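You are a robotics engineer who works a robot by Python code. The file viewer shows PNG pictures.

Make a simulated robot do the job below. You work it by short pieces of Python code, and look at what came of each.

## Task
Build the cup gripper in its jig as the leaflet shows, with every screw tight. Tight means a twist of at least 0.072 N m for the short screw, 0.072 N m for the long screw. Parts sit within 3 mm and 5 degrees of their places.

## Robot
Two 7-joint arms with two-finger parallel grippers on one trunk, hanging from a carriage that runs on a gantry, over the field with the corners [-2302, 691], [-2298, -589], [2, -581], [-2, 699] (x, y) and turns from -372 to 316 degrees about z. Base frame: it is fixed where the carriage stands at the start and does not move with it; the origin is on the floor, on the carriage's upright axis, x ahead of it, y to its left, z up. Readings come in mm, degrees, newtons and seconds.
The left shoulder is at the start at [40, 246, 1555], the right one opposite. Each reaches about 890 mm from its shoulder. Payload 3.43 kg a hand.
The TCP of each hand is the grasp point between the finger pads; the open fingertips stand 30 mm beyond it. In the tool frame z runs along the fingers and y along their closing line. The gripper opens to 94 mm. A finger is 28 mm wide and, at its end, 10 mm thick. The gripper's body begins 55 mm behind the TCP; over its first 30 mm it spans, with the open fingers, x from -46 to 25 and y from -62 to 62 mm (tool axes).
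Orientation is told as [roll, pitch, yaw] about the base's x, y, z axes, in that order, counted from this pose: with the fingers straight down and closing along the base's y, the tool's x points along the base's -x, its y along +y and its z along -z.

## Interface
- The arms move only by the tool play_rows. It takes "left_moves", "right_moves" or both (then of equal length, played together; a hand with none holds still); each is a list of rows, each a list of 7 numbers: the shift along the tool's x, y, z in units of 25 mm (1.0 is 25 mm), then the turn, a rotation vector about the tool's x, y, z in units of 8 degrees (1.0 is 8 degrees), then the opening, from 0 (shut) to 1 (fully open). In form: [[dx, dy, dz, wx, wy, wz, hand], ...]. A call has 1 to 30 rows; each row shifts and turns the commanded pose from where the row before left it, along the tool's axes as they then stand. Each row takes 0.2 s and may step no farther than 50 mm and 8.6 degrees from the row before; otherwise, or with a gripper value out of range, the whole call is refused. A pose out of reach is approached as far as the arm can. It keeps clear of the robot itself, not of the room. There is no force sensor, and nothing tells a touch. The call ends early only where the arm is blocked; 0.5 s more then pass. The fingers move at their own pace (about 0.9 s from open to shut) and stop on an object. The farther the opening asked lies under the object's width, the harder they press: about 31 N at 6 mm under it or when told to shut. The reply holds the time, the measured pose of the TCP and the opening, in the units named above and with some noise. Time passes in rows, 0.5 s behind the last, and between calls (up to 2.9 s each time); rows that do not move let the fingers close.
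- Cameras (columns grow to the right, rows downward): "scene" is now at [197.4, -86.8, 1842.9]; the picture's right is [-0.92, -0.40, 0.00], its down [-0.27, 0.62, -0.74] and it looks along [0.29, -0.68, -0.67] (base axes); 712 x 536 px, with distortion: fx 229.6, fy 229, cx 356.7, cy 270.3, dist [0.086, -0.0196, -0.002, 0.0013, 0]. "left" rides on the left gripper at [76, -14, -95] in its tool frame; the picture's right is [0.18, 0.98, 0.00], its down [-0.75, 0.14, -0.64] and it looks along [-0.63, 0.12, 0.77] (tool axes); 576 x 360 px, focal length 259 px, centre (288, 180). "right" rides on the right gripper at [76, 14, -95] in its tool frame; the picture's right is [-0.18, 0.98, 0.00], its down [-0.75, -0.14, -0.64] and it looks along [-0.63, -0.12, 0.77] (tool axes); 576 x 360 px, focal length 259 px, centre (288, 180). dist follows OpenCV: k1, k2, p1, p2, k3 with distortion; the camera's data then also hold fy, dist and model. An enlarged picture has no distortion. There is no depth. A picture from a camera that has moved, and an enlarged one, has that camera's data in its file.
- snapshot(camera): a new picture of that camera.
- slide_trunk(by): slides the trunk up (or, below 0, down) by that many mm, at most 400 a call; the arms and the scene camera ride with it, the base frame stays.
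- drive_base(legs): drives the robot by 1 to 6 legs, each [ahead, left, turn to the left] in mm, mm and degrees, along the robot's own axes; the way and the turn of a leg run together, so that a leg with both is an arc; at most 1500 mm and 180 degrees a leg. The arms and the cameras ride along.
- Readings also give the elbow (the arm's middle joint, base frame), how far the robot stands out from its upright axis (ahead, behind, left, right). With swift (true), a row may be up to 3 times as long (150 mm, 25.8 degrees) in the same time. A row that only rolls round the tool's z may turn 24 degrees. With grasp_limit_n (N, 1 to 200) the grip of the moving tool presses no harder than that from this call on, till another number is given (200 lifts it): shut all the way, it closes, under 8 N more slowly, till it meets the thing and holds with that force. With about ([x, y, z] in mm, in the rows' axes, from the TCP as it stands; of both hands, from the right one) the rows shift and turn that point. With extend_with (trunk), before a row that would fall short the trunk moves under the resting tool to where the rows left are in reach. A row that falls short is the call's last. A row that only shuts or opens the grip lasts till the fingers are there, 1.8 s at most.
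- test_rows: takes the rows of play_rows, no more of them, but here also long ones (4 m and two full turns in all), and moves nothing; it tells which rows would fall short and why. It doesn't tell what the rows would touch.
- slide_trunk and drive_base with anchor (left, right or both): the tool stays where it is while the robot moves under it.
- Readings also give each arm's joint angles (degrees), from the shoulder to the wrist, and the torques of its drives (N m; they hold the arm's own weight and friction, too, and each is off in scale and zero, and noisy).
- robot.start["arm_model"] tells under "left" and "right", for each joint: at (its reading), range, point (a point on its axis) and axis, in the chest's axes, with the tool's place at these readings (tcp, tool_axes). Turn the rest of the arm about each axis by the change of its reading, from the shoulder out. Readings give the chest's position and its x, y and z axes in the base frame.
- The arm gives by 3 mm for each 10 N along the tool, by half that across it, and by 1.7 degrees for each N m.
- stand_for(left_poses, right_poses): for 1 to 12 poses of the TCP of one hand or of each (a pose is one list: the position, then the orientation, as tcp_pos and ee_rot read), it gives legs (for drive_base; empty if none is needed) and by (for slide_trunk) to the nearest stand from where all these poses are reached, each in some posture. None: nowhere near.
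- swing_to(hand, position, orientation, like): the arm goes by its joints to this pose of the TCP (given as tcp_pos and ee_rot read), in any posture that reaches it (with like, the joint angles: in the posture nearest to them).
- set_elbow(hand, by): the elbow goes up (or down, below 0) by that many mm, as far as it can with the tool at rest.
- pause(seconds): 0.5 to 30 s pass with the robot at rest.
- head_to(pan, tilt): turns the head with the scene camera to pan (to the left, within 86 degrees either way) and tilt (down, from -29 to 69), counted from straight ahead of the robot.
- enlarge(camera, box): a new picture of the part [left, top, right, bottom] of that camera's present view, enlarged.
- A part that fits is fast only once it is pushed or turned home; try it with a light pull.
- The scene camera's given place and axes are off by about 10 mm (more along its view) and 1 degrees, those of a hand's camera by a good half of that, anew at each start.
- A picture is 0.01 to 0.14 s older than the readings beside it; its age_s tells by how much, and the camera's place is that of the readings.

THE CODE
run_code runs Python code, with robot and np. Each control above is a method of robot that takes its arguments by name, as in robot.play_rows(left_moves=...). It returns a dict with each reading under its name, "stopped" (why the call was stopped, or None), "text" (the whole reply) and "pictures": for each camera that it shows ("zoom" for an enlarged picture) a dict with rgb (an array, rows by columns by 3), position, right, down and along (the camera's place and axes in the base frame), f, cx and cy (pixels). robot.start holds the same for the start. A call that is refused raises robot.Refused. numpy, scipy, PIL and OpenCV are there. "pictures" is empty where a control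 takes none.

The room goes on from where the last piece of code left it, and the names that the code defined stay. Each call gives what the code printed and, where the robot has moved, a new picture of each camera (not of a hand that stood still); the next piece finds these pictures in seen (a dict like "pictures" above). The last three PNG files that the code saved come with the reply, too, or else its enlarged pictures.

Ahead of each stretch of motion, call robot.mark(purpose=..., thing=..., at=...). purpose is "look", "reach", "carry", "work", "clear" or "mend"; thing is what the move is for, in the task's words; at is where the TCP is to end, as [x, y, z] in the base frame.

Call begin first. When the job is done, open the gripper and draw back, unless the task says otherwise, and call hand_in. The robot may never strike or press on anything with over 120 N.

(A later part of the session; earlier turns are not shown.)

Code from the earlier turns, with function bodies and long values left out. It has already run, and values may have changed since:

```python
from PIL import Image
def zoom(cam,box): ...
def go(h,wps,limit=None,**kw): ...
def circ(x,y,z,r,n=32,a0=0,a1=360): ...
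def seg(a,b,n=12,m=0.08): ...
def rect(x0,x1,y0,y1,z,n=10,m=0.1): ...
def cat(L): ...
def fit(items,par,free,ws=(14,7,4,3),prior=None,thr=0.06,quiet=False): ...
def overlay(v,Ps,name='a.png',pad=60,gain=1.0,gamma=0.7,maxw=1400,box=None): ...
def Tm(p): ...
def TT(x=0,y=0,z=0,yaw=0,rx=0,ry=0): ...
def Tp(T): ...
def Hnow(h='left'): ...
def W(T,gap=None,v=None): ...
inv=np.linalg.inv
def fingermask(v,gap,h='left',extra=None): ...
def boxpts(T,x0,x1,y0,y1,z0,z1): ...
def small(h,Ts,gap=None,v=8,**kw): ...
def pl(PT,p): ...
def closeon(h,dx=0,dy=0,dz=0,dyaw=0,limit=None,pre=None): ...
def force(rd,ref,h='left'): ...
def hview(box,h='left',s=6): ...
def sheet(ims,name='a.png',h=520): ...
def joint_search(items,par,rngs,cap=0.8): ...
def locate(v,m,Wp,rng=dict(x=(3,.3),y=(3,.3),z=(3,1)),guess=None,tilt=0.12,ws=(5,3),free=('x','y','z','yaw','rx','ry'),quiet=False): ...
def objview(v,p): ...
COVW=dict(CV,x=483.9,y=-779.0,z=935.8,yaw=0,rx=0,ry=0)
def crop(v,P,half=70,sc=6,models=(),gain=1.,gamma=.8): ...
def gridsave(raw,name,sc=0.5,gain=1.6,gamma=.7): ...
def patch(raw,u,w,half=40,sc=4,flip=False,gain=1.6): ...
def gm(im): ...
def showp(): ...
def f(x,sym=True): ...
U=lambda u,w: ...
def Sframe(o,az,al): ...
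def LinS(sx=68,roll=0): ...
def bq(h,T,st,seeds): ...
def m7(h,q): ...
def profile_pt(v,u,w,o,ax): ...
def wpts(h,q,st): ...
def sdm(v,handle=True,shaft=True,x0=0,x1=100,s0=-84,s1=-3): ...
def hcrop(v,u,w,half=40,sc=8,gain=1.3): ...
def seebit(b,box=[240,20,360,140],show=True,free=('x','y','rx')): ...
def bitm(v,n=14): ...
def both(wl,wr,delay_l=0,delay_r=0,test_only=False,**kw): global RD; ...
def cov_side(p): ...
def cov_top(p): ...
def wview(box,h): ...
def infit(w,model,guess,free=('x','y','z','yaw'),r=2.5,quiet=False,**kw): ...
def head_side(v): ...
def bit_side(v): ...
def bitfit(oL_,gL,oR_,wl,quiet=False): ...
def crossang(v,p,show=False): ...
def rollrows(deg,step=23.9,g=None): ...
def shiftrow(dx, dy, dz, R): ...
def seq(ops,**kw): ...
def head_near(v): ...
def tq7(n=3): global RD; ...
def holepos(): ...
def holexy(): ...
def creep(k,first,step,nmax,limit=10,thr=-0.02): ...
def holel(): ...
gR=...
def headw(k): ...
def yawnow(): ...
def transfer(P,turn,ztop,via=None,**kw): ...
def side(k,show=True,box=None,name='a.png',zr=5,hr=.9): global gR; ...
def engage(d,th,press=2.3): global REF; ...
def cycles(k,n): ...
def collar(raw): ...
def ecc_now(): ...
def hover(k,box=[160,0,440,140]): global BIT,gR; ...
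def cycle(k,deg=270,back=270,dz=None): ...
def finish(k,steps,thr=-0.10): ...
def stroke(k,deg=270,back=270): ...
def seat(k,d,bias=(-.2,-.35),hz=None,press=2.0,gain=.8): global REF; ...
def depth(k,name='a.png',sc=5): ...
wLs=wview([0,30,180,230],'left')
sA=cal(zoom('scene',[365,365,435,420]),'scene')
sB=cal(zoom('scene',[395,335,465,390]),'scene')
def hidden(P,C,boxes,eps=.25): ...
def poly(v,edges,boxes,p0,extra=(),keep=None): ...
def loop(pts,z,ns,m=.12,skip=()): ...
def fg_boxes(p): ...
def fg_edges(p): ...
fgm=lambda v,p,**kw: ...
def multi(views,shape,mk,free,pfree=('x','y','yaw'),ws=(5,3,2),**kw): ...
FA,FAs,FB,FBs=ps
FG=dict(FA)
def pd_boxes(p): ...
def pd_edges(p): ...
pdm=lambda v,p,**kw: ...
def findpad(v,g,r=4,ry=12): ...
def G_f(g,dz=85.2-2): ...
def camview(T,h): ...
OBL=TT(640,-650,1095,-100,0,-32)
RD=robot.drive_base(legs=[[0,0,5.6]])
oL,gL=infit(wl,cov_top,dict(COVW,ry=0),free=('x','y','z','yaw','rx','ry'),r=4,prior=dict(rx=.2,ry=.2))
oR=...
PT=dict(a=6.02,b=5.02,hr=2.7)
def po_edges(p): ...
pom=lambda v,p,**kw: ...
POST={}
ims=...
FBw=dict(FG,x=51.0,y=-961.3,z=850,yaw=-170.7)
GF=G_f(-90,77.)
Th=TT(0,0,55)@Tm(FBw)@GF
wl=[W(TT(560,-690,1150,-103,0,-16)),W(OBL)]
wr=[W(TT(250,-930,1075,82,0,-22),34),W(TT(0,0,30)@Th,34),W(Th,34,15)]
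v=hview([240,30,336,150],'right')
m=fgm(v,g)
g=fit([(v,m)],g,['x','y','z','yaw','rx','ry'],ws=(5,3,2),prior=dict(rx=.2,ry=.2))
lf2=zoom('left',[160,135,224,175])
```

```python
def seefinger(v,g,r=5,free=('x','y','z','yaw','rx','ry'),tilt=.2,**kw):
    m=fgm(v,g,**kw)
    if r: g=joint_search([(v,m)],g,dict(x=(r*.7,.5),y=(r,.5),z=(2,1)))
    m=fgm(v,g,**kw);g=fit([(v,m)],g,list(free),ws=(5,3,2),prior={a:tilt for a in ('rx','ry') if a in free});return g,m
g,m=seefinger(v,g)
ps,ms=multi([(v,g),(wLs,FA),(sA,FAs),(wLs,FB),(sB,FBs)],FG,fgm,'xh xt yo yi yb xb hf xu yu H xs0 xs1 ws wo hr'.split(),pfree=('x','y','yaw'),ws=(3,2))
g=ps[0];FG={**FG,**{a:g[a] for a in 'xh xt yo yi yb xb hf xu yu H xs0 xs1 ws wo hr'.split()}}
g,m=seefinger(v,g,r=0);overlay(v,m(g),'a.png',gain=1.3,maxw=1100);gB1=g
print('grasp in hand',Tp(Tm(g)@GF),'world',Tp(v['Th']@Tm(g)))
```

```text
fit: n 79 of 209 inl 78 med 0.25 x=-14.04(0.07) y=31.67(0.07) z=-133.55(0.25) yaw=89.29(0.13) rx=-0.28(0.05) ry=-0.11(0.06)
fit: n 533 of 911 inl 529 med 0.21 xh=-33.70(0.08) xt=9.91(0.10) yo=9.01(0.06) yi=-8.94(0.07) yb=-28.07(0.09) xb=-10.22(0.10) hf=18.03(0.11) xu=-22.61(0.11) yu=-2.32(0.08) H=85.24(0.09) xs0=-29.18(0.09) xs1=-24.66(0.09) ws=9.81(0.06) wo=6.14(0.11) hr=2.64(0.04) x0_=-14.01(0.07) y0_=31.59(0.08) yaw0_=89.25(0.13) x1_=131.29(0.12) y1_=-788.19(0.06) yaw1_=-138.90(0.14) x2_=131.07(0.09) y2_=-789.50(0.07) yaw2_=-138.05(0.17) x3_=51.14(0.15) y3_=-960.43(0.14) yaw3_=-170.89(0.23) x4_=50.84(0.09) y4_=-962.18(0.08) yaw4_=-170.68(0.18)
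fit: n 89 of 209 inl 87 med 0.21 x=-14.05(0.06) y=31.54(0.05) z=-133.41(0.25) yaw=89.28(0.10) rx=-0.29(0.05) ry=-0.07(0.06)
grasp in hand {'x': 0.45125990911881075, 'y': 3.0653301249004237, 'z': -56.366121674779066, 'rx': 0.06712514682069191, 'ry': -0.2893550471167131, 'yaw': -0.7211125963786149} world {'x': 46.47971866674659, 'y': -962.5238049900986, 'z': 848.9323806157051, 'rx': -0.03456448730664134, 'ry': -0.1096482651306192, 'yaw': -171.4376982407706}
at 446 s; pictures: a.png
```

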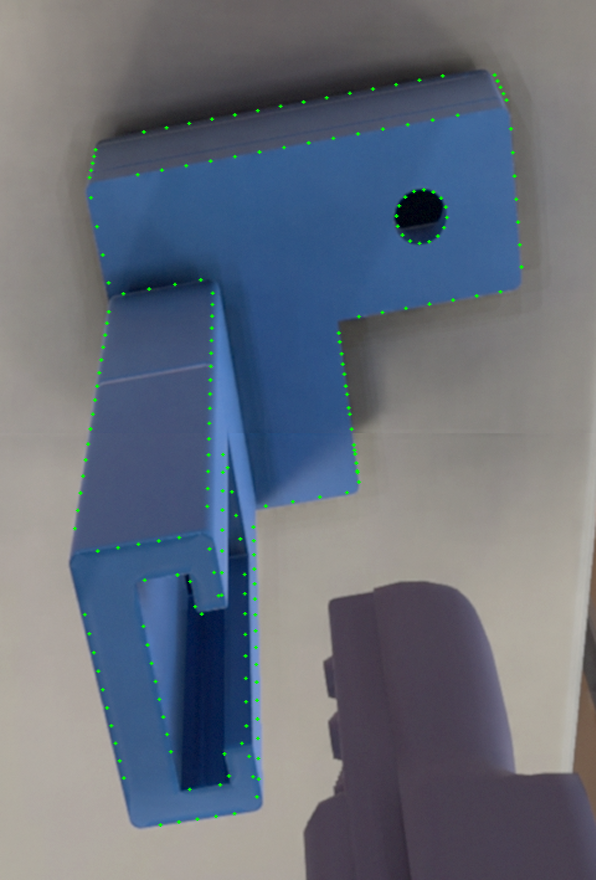

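```python
v2=hview([200,90,392,210],'right');gap=RD['right_gripper'] if 'right_gripper' in RD else None
print([k_ for k_ in RD.keys()])
gp=34.7
tips=cat([seg((-13.5,s*gp/2,-30),(13.5,s*gp/2,-30),8) for s in (1,-1)]+[seg((-13.5,s*gp/2,-30),(-13.5,s*gp/2,-5),10) for s in (1,-1)]+[seg((-13.5,s*gp/2,-30),(-13.5,s*(gp/2+10),-30),5) for s in (1,-1)])
overlay(v2,[tips],'a.png',gain=1.4,maxw=1400)
```

```text
['stopped', 'text', 'time_s', 'left_tcp_pos', 'left_ee_rot', 'left_finger_gap', 'left_joint angles', 'left_joint torques', 'left_elbow', 'right_tcp_pos', 'right_ee_rot', 'right_finger_gap', 'right_joint angles', 'right_joint torques', 'right_elbow', "left joints allow a turn about the tool's z of", "right joints allow a turn about the tool's z of", 'trunk travel left (down, up)', 'robot x, y, heading', 'stands out', 'chest position', 'chest axes', 'head pan, tilt', 'pictures']
at 446 s; pictures: a.png
```

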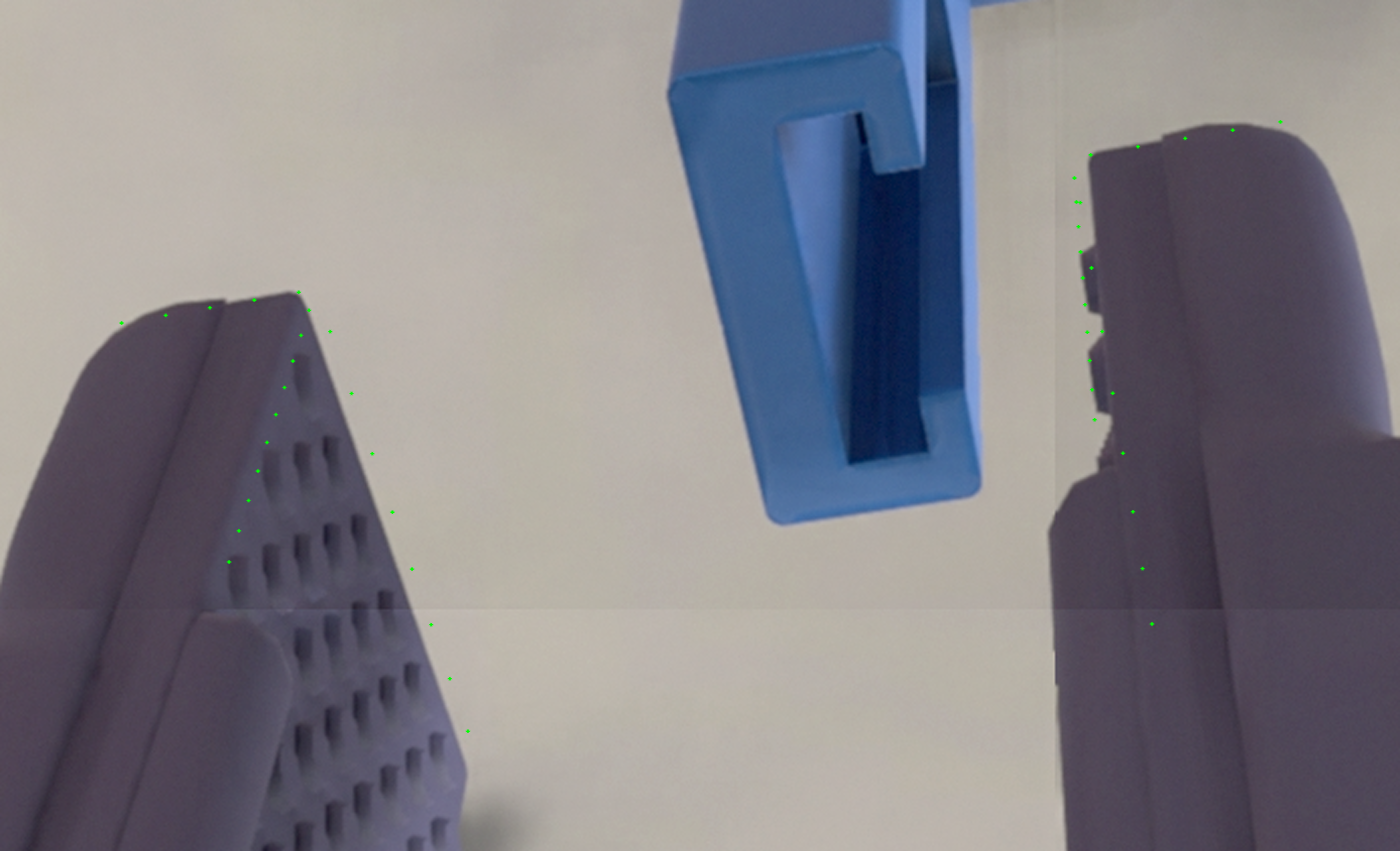

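```python
Tg=Hnow('right')@TT(.45,3.07,-56.4,-.7)
robot.mark(purpose='reach',thing='first blue finger',at=[float(x) for x in Tg[:3,3]])
small('right',[TT(0,0,30)@Tg,Tg],gap=24,v=12)
v=hview([240,50,384,200],'right');v['mask']=fingermask(v,24);g0=dict(FG,**Tp(inv(GF)))
g,m=seefinger(v,g0,r=3);overlay(v,m(g),'a.png',gain=1.3,maxw=1100);print('grasp in hand',Tp(Tm(g)@GF))
```

```text
t 448.1 right tcp [74.2, -941.0, 928.3] [0.0, 0.4, 98.8] gap 24.2 q [70.5, 72.0, -122.8, 131.3, -50.5, -36.6, 17.0] chestz 1404.7 stopped None
fit: n 90 of 208 inl 85 med 0.19 x=-15.99(0.04) y=28.49(0.04) z=-77.94(0.12) yaw=89.55(0.10) rx=-0.41(0.06) ry=0.32(0.05)
grasp in hand {'x': -1.5045764507171242, 'y': 0.6029238922747027, 'z': -0.6830806868698858, 'rx': -0.31539453660024463, 'ry': -0.405264175981987, 'yaw': -0.44934817945246774}
at 448 s; pictures: scene, right, a.png
```

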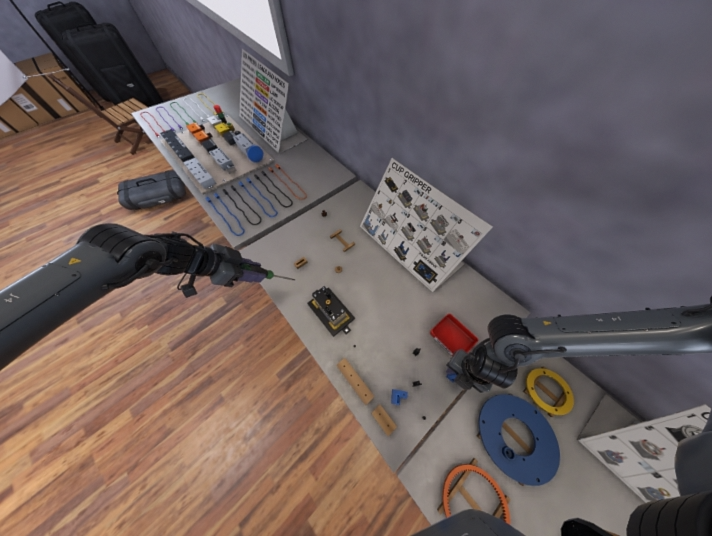

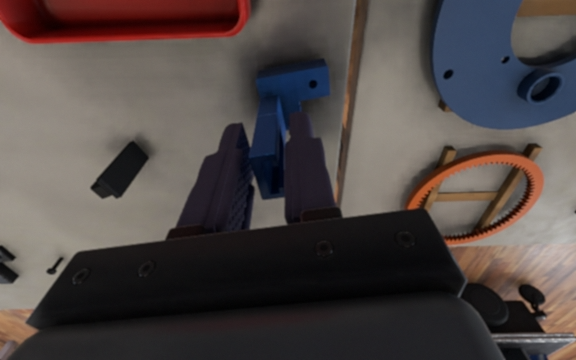

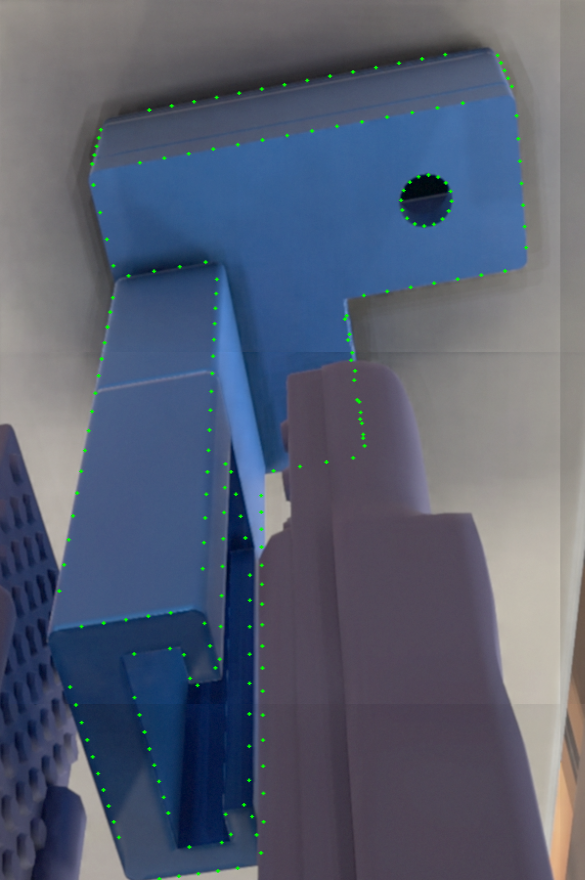

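```python
closeon('right',-1.0,0.4,0,-.3,limit=200)
print(RD['right_finger_gap'])
def target(s):
    p=POST[s];return Tm(dict(COVW,yaw=0.1,rx=0,ry=0))@TT(p['x'],p['y'],6.3,180 if s>0 else 0)
gh=TT(-15.0,28.2,-77.9,90)
Tput=target(1)@inv(gh);Th=TT(0,0,14+22)@Tput
robot.mark(purpose='carry',thing='first blue finger',at=[float(x) for x in Tput[:3,3]])
H0=Hnow('right')
print(go('right',[W(TT(0,0,25)@H0,None,15),W(TT(15,5,100)@H0),W(TT(300,-862,1075,95)),W(TT(-15,-5,20)@Th),W(Th,None,12)]))
v=hview([192,20,384,200],'right');v['mask']=fingermask(v,11)
g,m=seefinger(v,dict(FG,**Tp(gh)),r=2,tilt=.5);GH=g
v['mask']=fingermask(v,11,extra=[boxpts(Tm(g),*b) for b in fg_boxes(g)[:2]]+[boxpts(Tm(g),g['xh'],g['xu'],g['yb'],g['yu'],0,g['H'])])
c=locate(v,cov_top,COVW)
overlay(v,[m(g),cov_top(c)],'a.png',gain=1.5,maxw=1400)
print('finger in cover',Tp(inv(Tm(c))@Tm(g)),'cover world',Tp(v['Th']@Tm(c)))
```

```text
t 448.9 right tcp [73.8, -942.9, 927.3] [0.0, 0.5, 98.3] gap 15.5 q [70.4, 72.2, -122.8, 131.1, -50.2, -36.5, 17.1] chestz 1404.7 stopped None
15.5
t 453.0 right tcp [536.6, -778.5, 1057.6] [-0.1, 0.1, 90.3] gap 15.5 q [91.6, -6.3, -115.3, 51.1, -70.7, 16.8, 37.7] chestz 1407.7 stopped None
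True
fit: n 59 of 208 inl 59 med 0.13 x=-15.04(0.08) y=28.23(0.04) z=-76.97(0.23) yaw=90.09(0.10) rx=-0.05(0.11) ry=0.11(0.08)
fit: n 49 of 144 inl 49 med 0.20 x=-1.21(0.08) y=53.34(0.05) z=-122.04(0.31) yaw=-90.28(0.07) rx=0.07(0.04) ry=0.00(0.04)
finger in cover {'x': 25.17163702167529, 'y': -13.649429753208258, 'z': 45.087994173475735, 'rx': 0.021026803119938736, 'ry': 0.10928889345437592, 'yaw': -179.63372342643652} cover world {'x': 481.7068501953802, 'y': -781.597663260836, 'z': 934.960282698635, 'rx': -0.004331885220074058, 'ry': 0.0002740043718906957, 'yaw': 0.0001622087955190275}
at 453 s; pictures: scene, right, a.png
```

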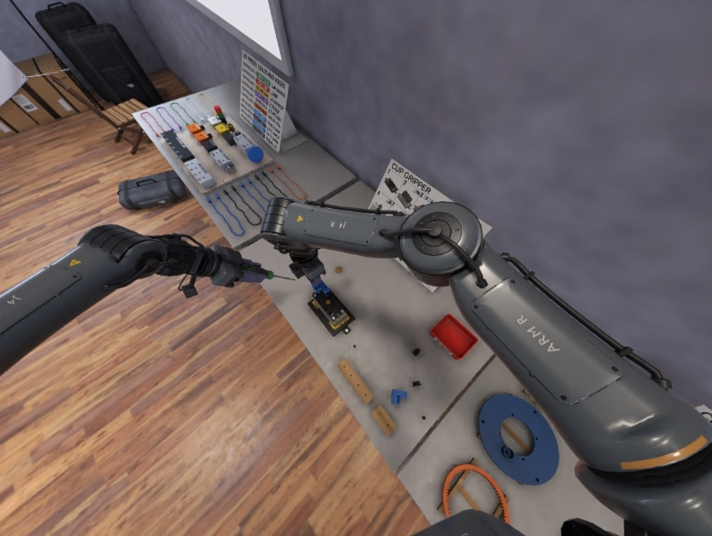

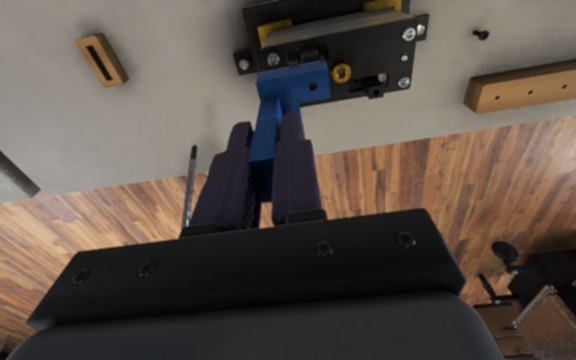

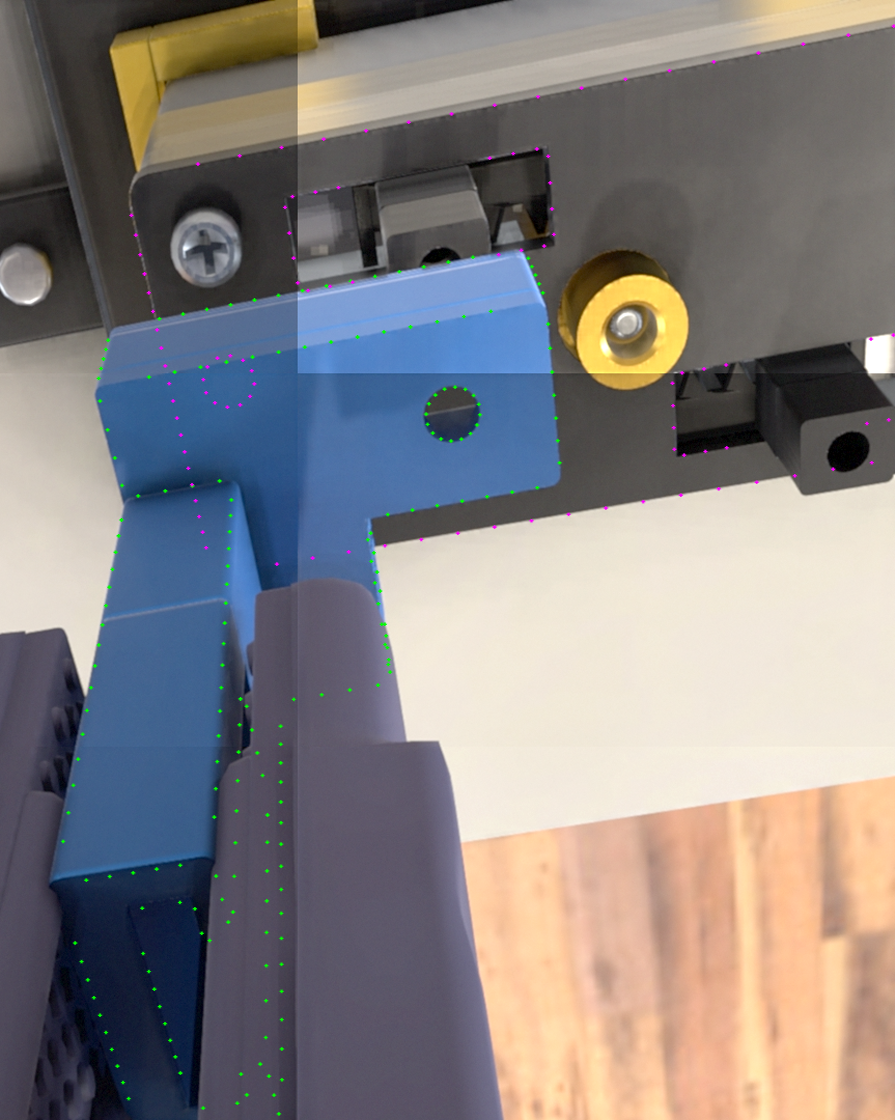

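```python
def cov_edges(p):
    t=4.5;L=[rect(-60,60,-26.96,26.96,0,20,.1),rect(-60,60,-26.96,26.96,-t,20,.1),circ(52,0,0,p['pr'],12),circ(-52,0,0,p['pr'],12)]
    for s in (1,-1): L+=[seg((s*7.23,-s*21,0),(s*7.23,-s*10,0),4),seg((s*40.6,-s*21,0),(s*40.6,-s*10,0),4),seg((s*33,-s*21.2,0),(s*40,-s*21.2,0),3),seg((s*33,-s*9.7,0),(s*40,-s*9.7,0),3),seg((s*8,-s*21.2,0),(s*15,-s*21.2,0),3),seg((s*8,-s*9.7,0),(s*15,-s*9.7,0),3)]
    return cat(L)
def cov_boxes(p):
    B=[(-59.9,59.9,-26.9,26.9,-60,0),(-7,7,-7,7,0,11)]+[(q['x']-6,q['x']+6,q['y']-5,q['y']+5,0,20.3) for q in POST.values()]
    return B+[(a*52-4.3,a*52+4.3,b*18-4.3,b*18+4.3,0,4) for a in (1,-1) for b in (1,-1)]
covm=lambda v,p,**kw:poly(v,cov_edges,cov_boxes,p,**kw)
LBOX=[60,20,252,200];gLo=None
def leftobs(extra=(),box=None,free=None):
    """left camera's picture in the cover's frame; extra: (T in the cover's frame, boxes) that hide the cover"""
    global gLo
    w=wview(LBOX if box is None else box,'left');g=dict(COVW,rx=0,ry=0) if gLo is None else gLo
    m=covm(w,g,extra=[(Tm(g)@T,b) for T,b in extra])
    g=joint_search([(w,m)],g,dict(x=(2.5,.5),y=(2.5,.5),z=(2,.5)));g=fit([(w,m)],g,['x','y','z','yaw','rx','ry'] if free is None else free,ws=(4,3,2),prior=dict(rx=.2,ry=.2,yaw=.2) if free is None else None,quiet=gLo is not None)
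    if gLo is None: gLo=g
    o=objview(w,g);o.pop('_g',None);return o,covm(o,dict(g,x=0,y=0,z=0,yaw=0,rx=0,ry=0),extra=extra)(dict(g,x=0,y=0,z=0,yaw=0,rx=0,ry=0))
fc=dict(FG,**Tp(inv(Tm(c))@Tm(g)))
oL,cm=leftobs([(Tm(fc),fg_boxes(fc))]);oR=objview(v,c);oR.pop('_g',None)
low=lambda P:P[:,2]<44
mL=fgm(oL,fc,keep=low);f2=fit([(oL,mL)],fc,['x','y','z'],ws=(5,3,2),prior=dict(z=1))
oR2=dict(oR);oR2['mask']=None
f3=fit([(oL,mL),(oR2,fgm(oR,fc,keep=low))],fc,['x','y','z','yaw'],ws=(5,3,2))
ex=[(Tm(f3),fg_boxes(f3))];its=[(o,pom(o,POST[1],extra=ex)) for o in (oL,oR2)];pp=fit(its,POST[1],['x','y'],ws=(3,2))
overlay(oL,[mL(f3),cm,its[0][1](pp)],'a.png',gain=1.5,maxw=1400)
```

```text
fit: n 138 of 165 inl 126 med 0.21 x=485.16(0.14) y=-780.50(0.25) z=934.91(0.21) yaw=0.12(0.10) rx=0.02(0.06) ry=-0.00(0.06)
fit: n 73 of 108 inl 67 med 0.25 x=25.92(0.21) y=-12.80(0.42) z=45.64(0.25)
fit: n 102 of 222 inl 100 med 0.25 x=25.39(0.04) y=-13.67(0.03) z=45.13(0.04) yaw=-179.58(0.10)
fit: n 65 of 109 inl 64 med 0.44 x=23.04(0.05) y=-14.78(0.05)
at 453 s; pictures: a.png
```

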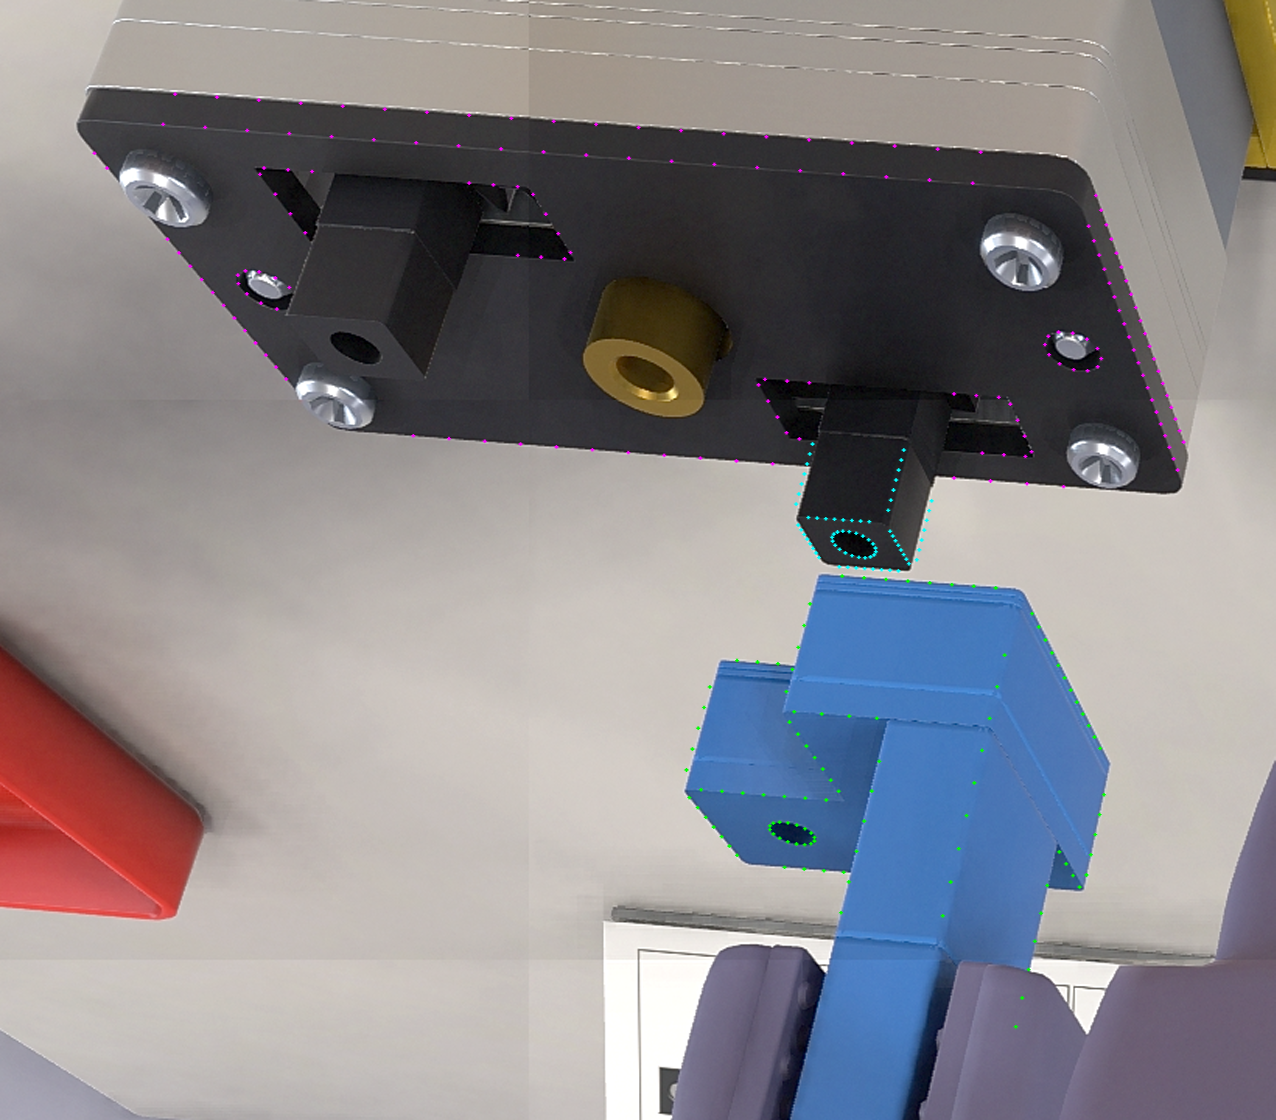

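```python
POST[1].update(x=23.04,y=-14.8)
PLACED=[]
def fshot(s,rbox=[192,20,384,200],show=True,held=True):
    global GH
    v=hview(rbox,'right');v['mask']=fingermask(v,15.5)
    g,m=seefinger(v,GH,r=0,tilt=.5) ;GH=g
    v['mask']=fingermask(v,15.5);g0=dict(COVW,**Tp(inv(v['Th'])@Tm(dict(COVW,rx=0,ry=0))))
    ex=[(Tm(g),fg_boxes(g))]+[(Tm(g0)@Tm(f),fg_boxes(f)) for f in PLACED];mc=covm(v,g0,extra=ex)
    c=joint_search([(v,mc)],g0,dict(x=(4,.4),y=(4,.4),z=(2,1)));c=fit([(v,mc)],c,['x','y','z','yaw','rx','ry'],ws=(4,3,2),prior=dict(rx=.15,ry=.15),quiet=True)
    fc=dict(FG,**Tp(inv(Tm(c))@Tm(g)));oR=objview(v,c);oR.pop('_g',None)
    oL,cm=leftobs([(Tm(f),fg_boxes(f)) for f in [fc]+PLACED]);mL=fgm(oL,fc,keep=low,extra=[(Tm(f),fg_boxes(f)) for f in PLACED]);mR=fgm(oR,fc,keep=low)
    f3=fit([(oL,mL),(oR,mR)],fc,['x','y','z','yaw','rx','ry'],ws=(5,3,2),prior=dict(rx=.3,ry=.3),quiet=True)
    d=np.array([POST[s]['x']-f3['x'],POST[s]['y']-f3['y'],20.3-f3['z'],((180 if s>0 else 0)-f3['yaw']+180)%360-180])
    print('   right only',[round(fc[a],2) for a in ('x','y','z','yaw','rx','ry')],'both',[round(f3[a],2) for a in ('x','y','z','yaw','rx','ry')],'d',d.round(2))
    if show: sheet([overlay(oR,[mR(f3),pl(covm(oR,dict(c,x=0,y=0,z=0,yaw=0,rx=0,ry=0),extra=[(Tm(f3),fg_boxes(f3))])(dict(c,x=0,y=0,z=0,yaw=0,rx=0,ry=0)),dict(x=0,y=0,z=0))],None,gain=1.5,pad=20),overlay(oL,[mL(f3),cm],None,gain=1.5,pad=20)[::-1,::-1]],'a.png',h=700)
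    return f3,d
def wmove(h,dx,dy,dz,dyaw=0,about=(0,0,0)):
    H=Hnow(h);c=(H@np.r_[about,1])[:3];return TT(dx,dy,dz)@TT(*c)@TT(0,0,0,dyaw)@TT(*(-c))@H
ab=(GH['x'],GH['y'],GH['z'])
small('right',[wmove('right',-2.1,-1.0,-8,-.4,ab),wmove('right',-2.1,-1.0,-21.3,-.4,ab)],v=8)
f3,d=fshot(1)
```

```text
t 454.2 right tcp [535.1, -779.8, 1034.7] [0.0, 0.1, 89.6] gap 15.5 q [89.1, -6.6, -116.0, 49.9, -69.1, 15.6, 37.7] chestz 1407.7 stopped None
fit: n 60 of 208 inl 58 med 0.29 x=-14.89(0.08) y=28.14(0.05) z=-77.30(0.29) yaw=90.09(0.14) rx=-0.26(0.13) ry=0.13(0.07)
   right only [23.08, -14.23, 21.92, 179.84, -0.14, 0.15] both [22.97, -14.33, 22.11, 179.96, 0.02, -0.09] d [ 0.07 -0.47 -1.81  0.04]
at 454 s; pictures: scene, right, a.png
```

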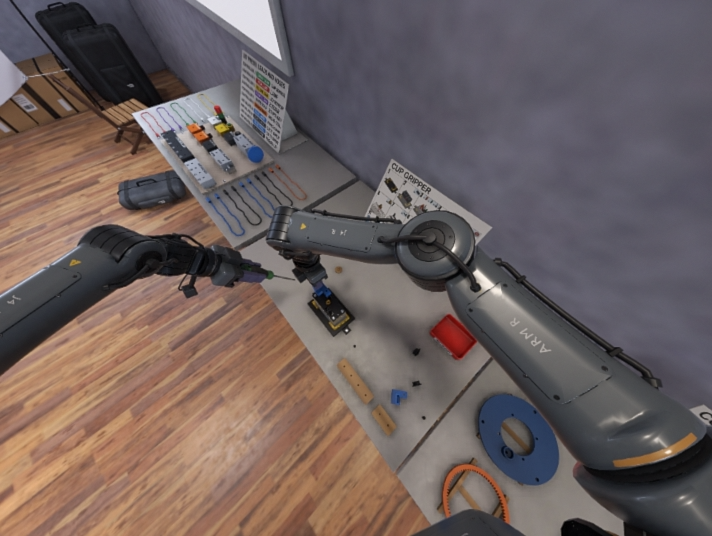

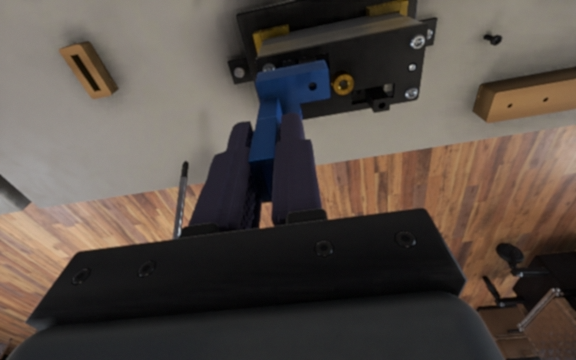

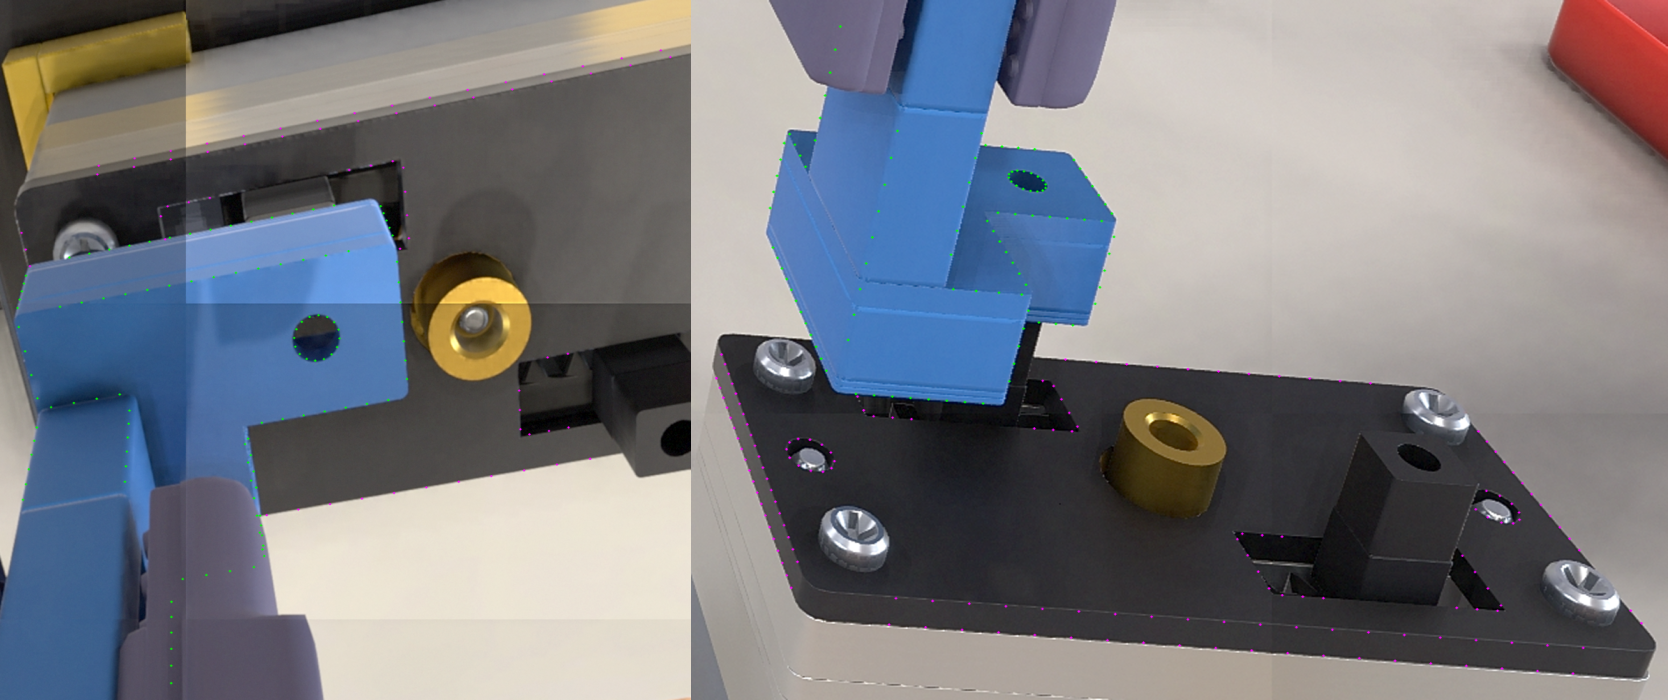

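```python
REF=RD
small('right',[wmove('right',0,-.35,-6.5)],v=4)
print('F',force(RD,REF,'right'));f3,d=fshot(1)
```

```text
t 455.1 right tcp [534.1, -781.9, 1030.0] [0.1, 0.5, 89.6] gap 15.5 q [88.6, -6.9, -116.4, 49.1, -69.0, 15.6, 37.4] chestz 1407.8 stopped None
F [-0.7  -0.45  5.77]
fit: n 54 of 208 inl 51 med 0.27 x=-14.87(0.07) y=28.15(0.05) z=-77.29(0.25) yaw=90.05(0.13) rx=-0.26(0.11) ry=0.14(0.06)
   right only [23.07, -16.39, 17.88, 179.75, 0.05, 0.01] both [22.83, -16.51, 18.1, 179.88, 0.22, -0.4] d [0.21 1.71 2.2  0.12]
at 455 s; pictures: scene, right, a.png
```

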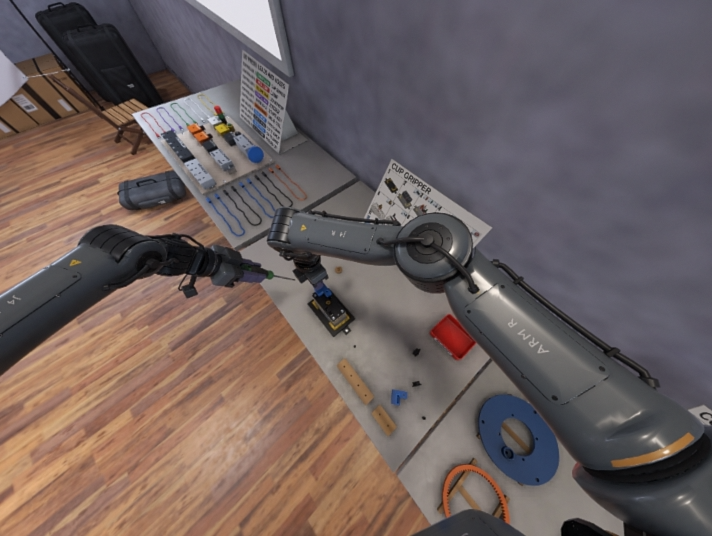

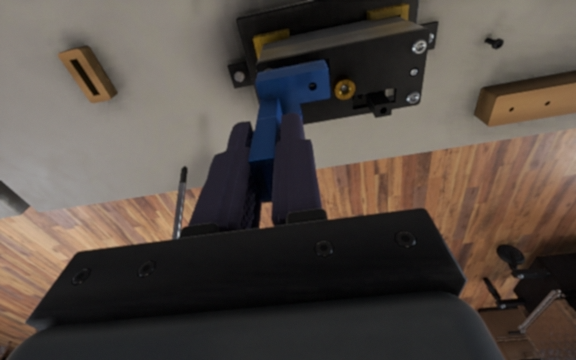

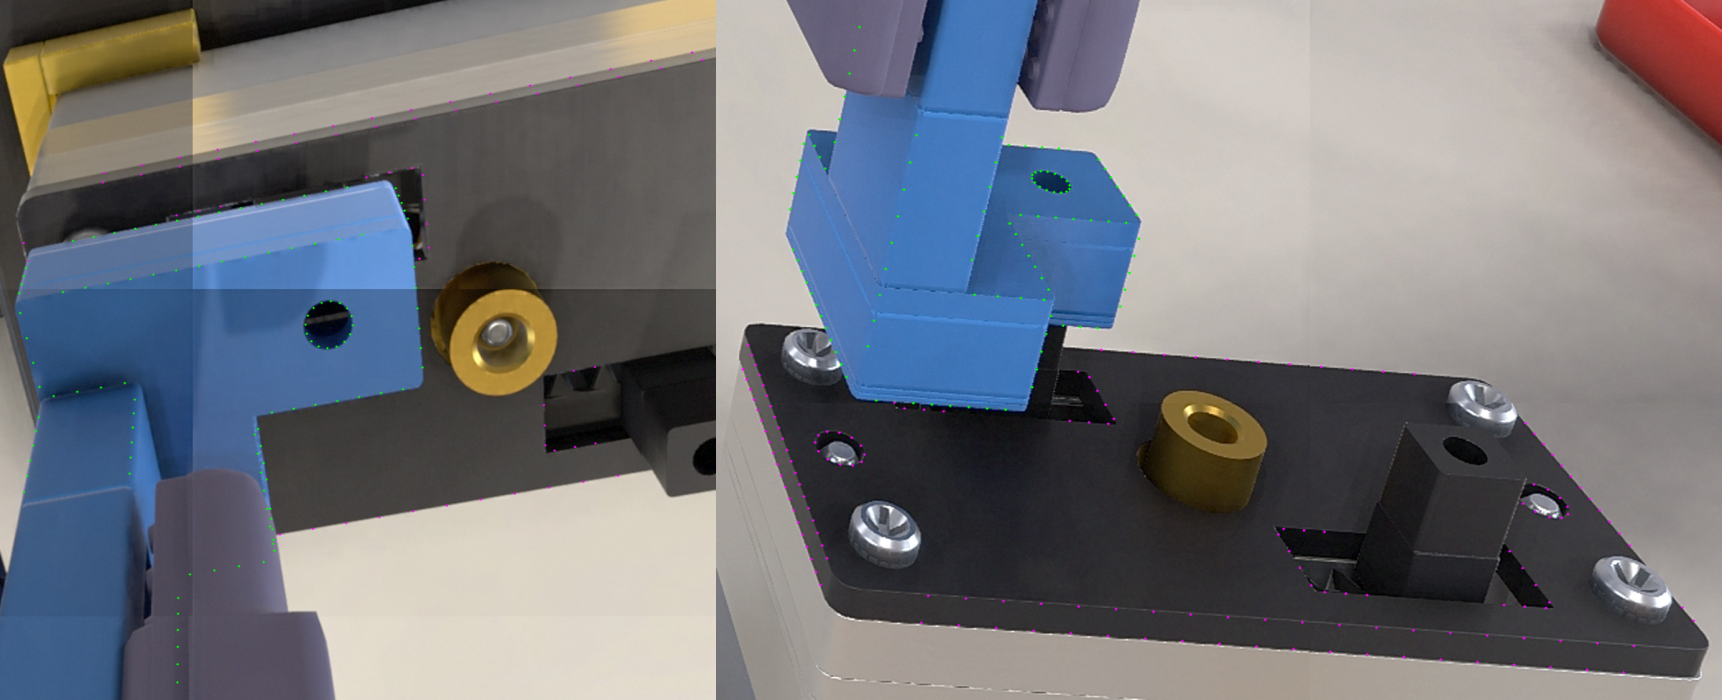

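```python
small('right',[wmove('right',0.1,1.1,1.8),wmove('right',0.1,1.3,-1.5)],v=3)
print('F',force(RD,REF,'right'));f3,d=fshot(1)
```

```text
t 456.0 right tcp [536.2, -779.8, 1029.9] [0.1, 0.6, 89.6] gap 15.5 q [88.6, -7.2, -116.5, 48.7, -69.1, 15.7, 37.4] chestz 1407.8 stopped None
F [-0.55 -0.72  8.69]
fit: n 55 of 208 inl 55 med 0.22 x=-14.97(0.07) y=28.41(0.04) z=-77.07(0.26) yaw=90.06(0.14) rx=-0.28(0.11) ry=-0.02(0.07)
   right only [22.8, -15.59, 18.07, 179.71, 0.14, -0.17] both [22.84, -15.69, 18.05, 179.75, 0.46, -0.23] d [0.2  0.89 2.25 0.25]
at 456 s; pictures: scene, a.png
```

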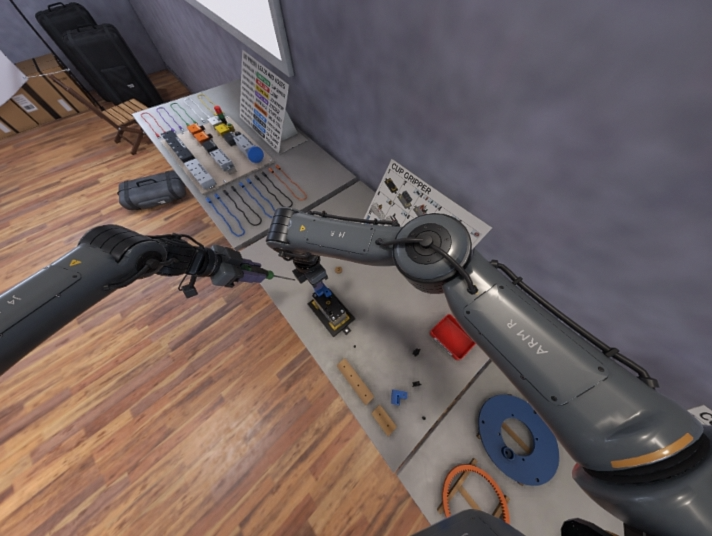

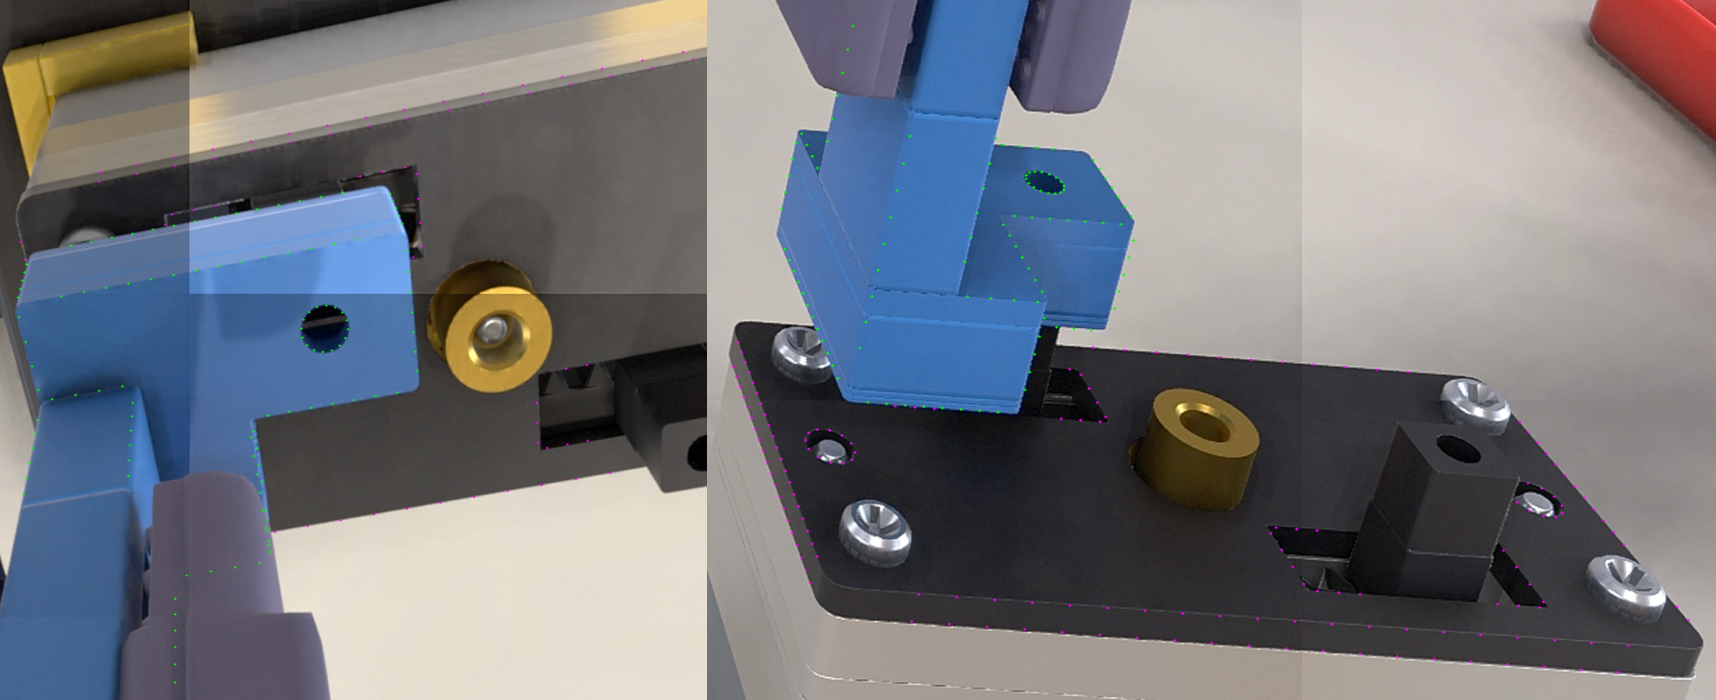

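```python
oL,cm=leftobs([(Tm(f3),fg_boxes(f3))])
v=hview([192,20,384,200],'right');g0=dict(COVW,**Tp(Tm(GH)@inv(Tm(f3))));oR=objview(v,g0);oR.pop('_g',None)
def po2(p):
    a,b=p['a'],p['b'];return cat([circ(0,0,0,p['hr'],20),rect(-a,a,-b,b,0,8,.17)]+[seg((sx*(a-.3),sy*(b-.3),-1),(sx*(a-.3),sy*(b-.3),-14),14) for sx in (1,-1) for sy in (1,-1)]+[rect(-a,a,-b,b,-14,8,.17)])
P=po2(POST[1]);Pw=pl(P,POST[1])
sheet([crop(oL,[20,-12,12],75,5,[Pw],gain=2.5,gamma=.7)[::-1,::-1],crop(oR,[23,-18,20],125,3,[Pw],gain=2.,gamma=.7)],'a.png',h=750)
```

```text
at 456 s; pictures: a.png
```

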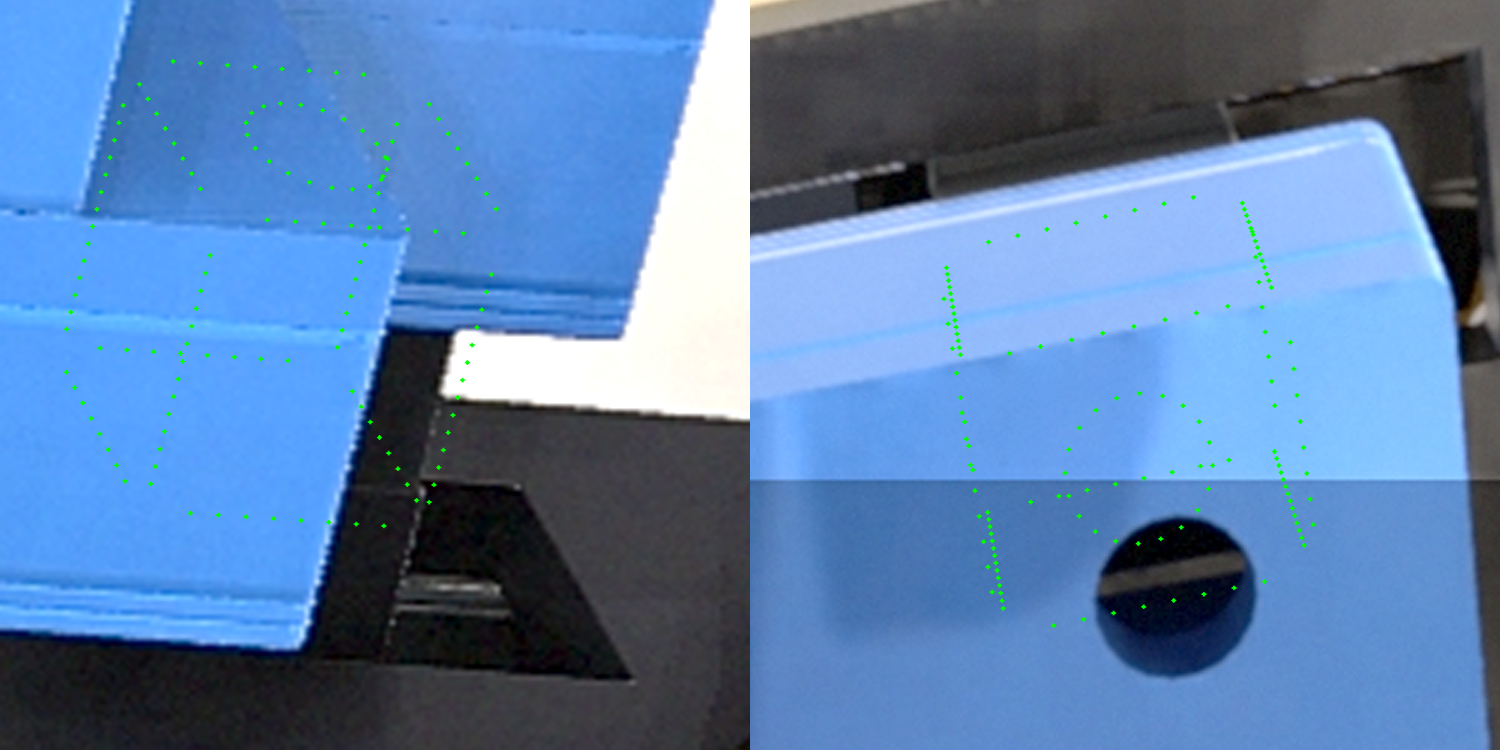

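```python
ims=[]
acc=np.mean([zoom('right',[264,56,360,116])['rgb'].astype(float) for i in range(6)],0)
vv=hview([264,56,360,116],'right');vv['rgb']=acc.astype(np.uint8);vv.pop('_g',None);oR=objview(vv,g0);oR.pop('_g',None)
cen=dict(POST[1],x=f3['x'],y=f3['y'],z=20.3);Pw=pl(cat([circ(0,0,0,2.7,30),rect(-6,6,-5,5,0,16,.05)]),cen)
pk=pl(cat([circ(0,0,14,2.66,30)]),f3)
im=crop(oR,[f3['x'],f3['y'],f3['z']+18],36,12,[Pw,pk],gain=4,gamma=.6)
Image.fromarray(im).save('a.png')
```

```text
at 456 s; pictures: a.png
```

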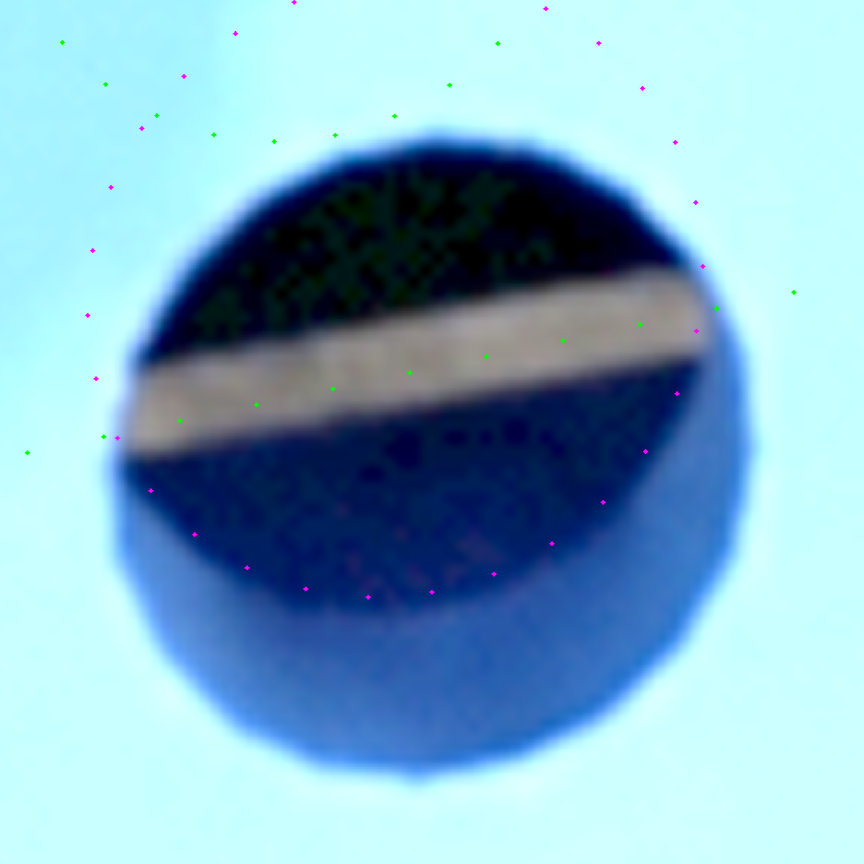

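```python
small('right',[wmove('right',0,-.5,1.5),wmove('right',0,-1.3,1.5),wmove('right',0,-1.3,0.5)],v=1.0)
print('F',force(RD,REF,'right'));f3,d=fshot(1)
def thru(f,name='b.png'):
    vv=hview([264,56,360,116],'right');oR=objview(vv,dict(COVW,**Tp(Tm(GH)@inv(Tm(f)))));oR.pop('_g',None)
    Pw=pl(cat([circ(0,0,0,2.7,30),rect(-6,6,-5,5,0,16,.05)]),dict(x=f['x'],y=f['y'],z=20.3))
    Image.fromarray(crop(oR,[f['x'],f['y'],f['z']+18],36,8,[Pw],gain=4,gamma=.6)).save(name)
thru(f3)
```

```text
t 457.0 right tcp [536.1, -780.1, 1030.0] [0.1, 0.5, 89.6] gap 15.5 q [88.6, -7.0, -116.4, 48.8, -69.1, 15.6, 37.4] chestz 1407.7 stopped None
F [-0.49 -0.4   6.31]
fit: n 51 of 208 inl 48 med 0.19 x=-14.98(0.05) y=28.47(0.05) z=-76.94(0.19) yaw=89.97(0.13) rx=-0.28(0.10) ry=-0.03(0.06)
   right only [22.76, -15.79, 18.18, 179.67, 0.06, -0.11] both [22.85, -15.91, 18.17, 179.74, 0.37, -0.16] d [0.19 1.11 2.13 0.26]
at 457 s; pictures: scene, a.png, b.png
```

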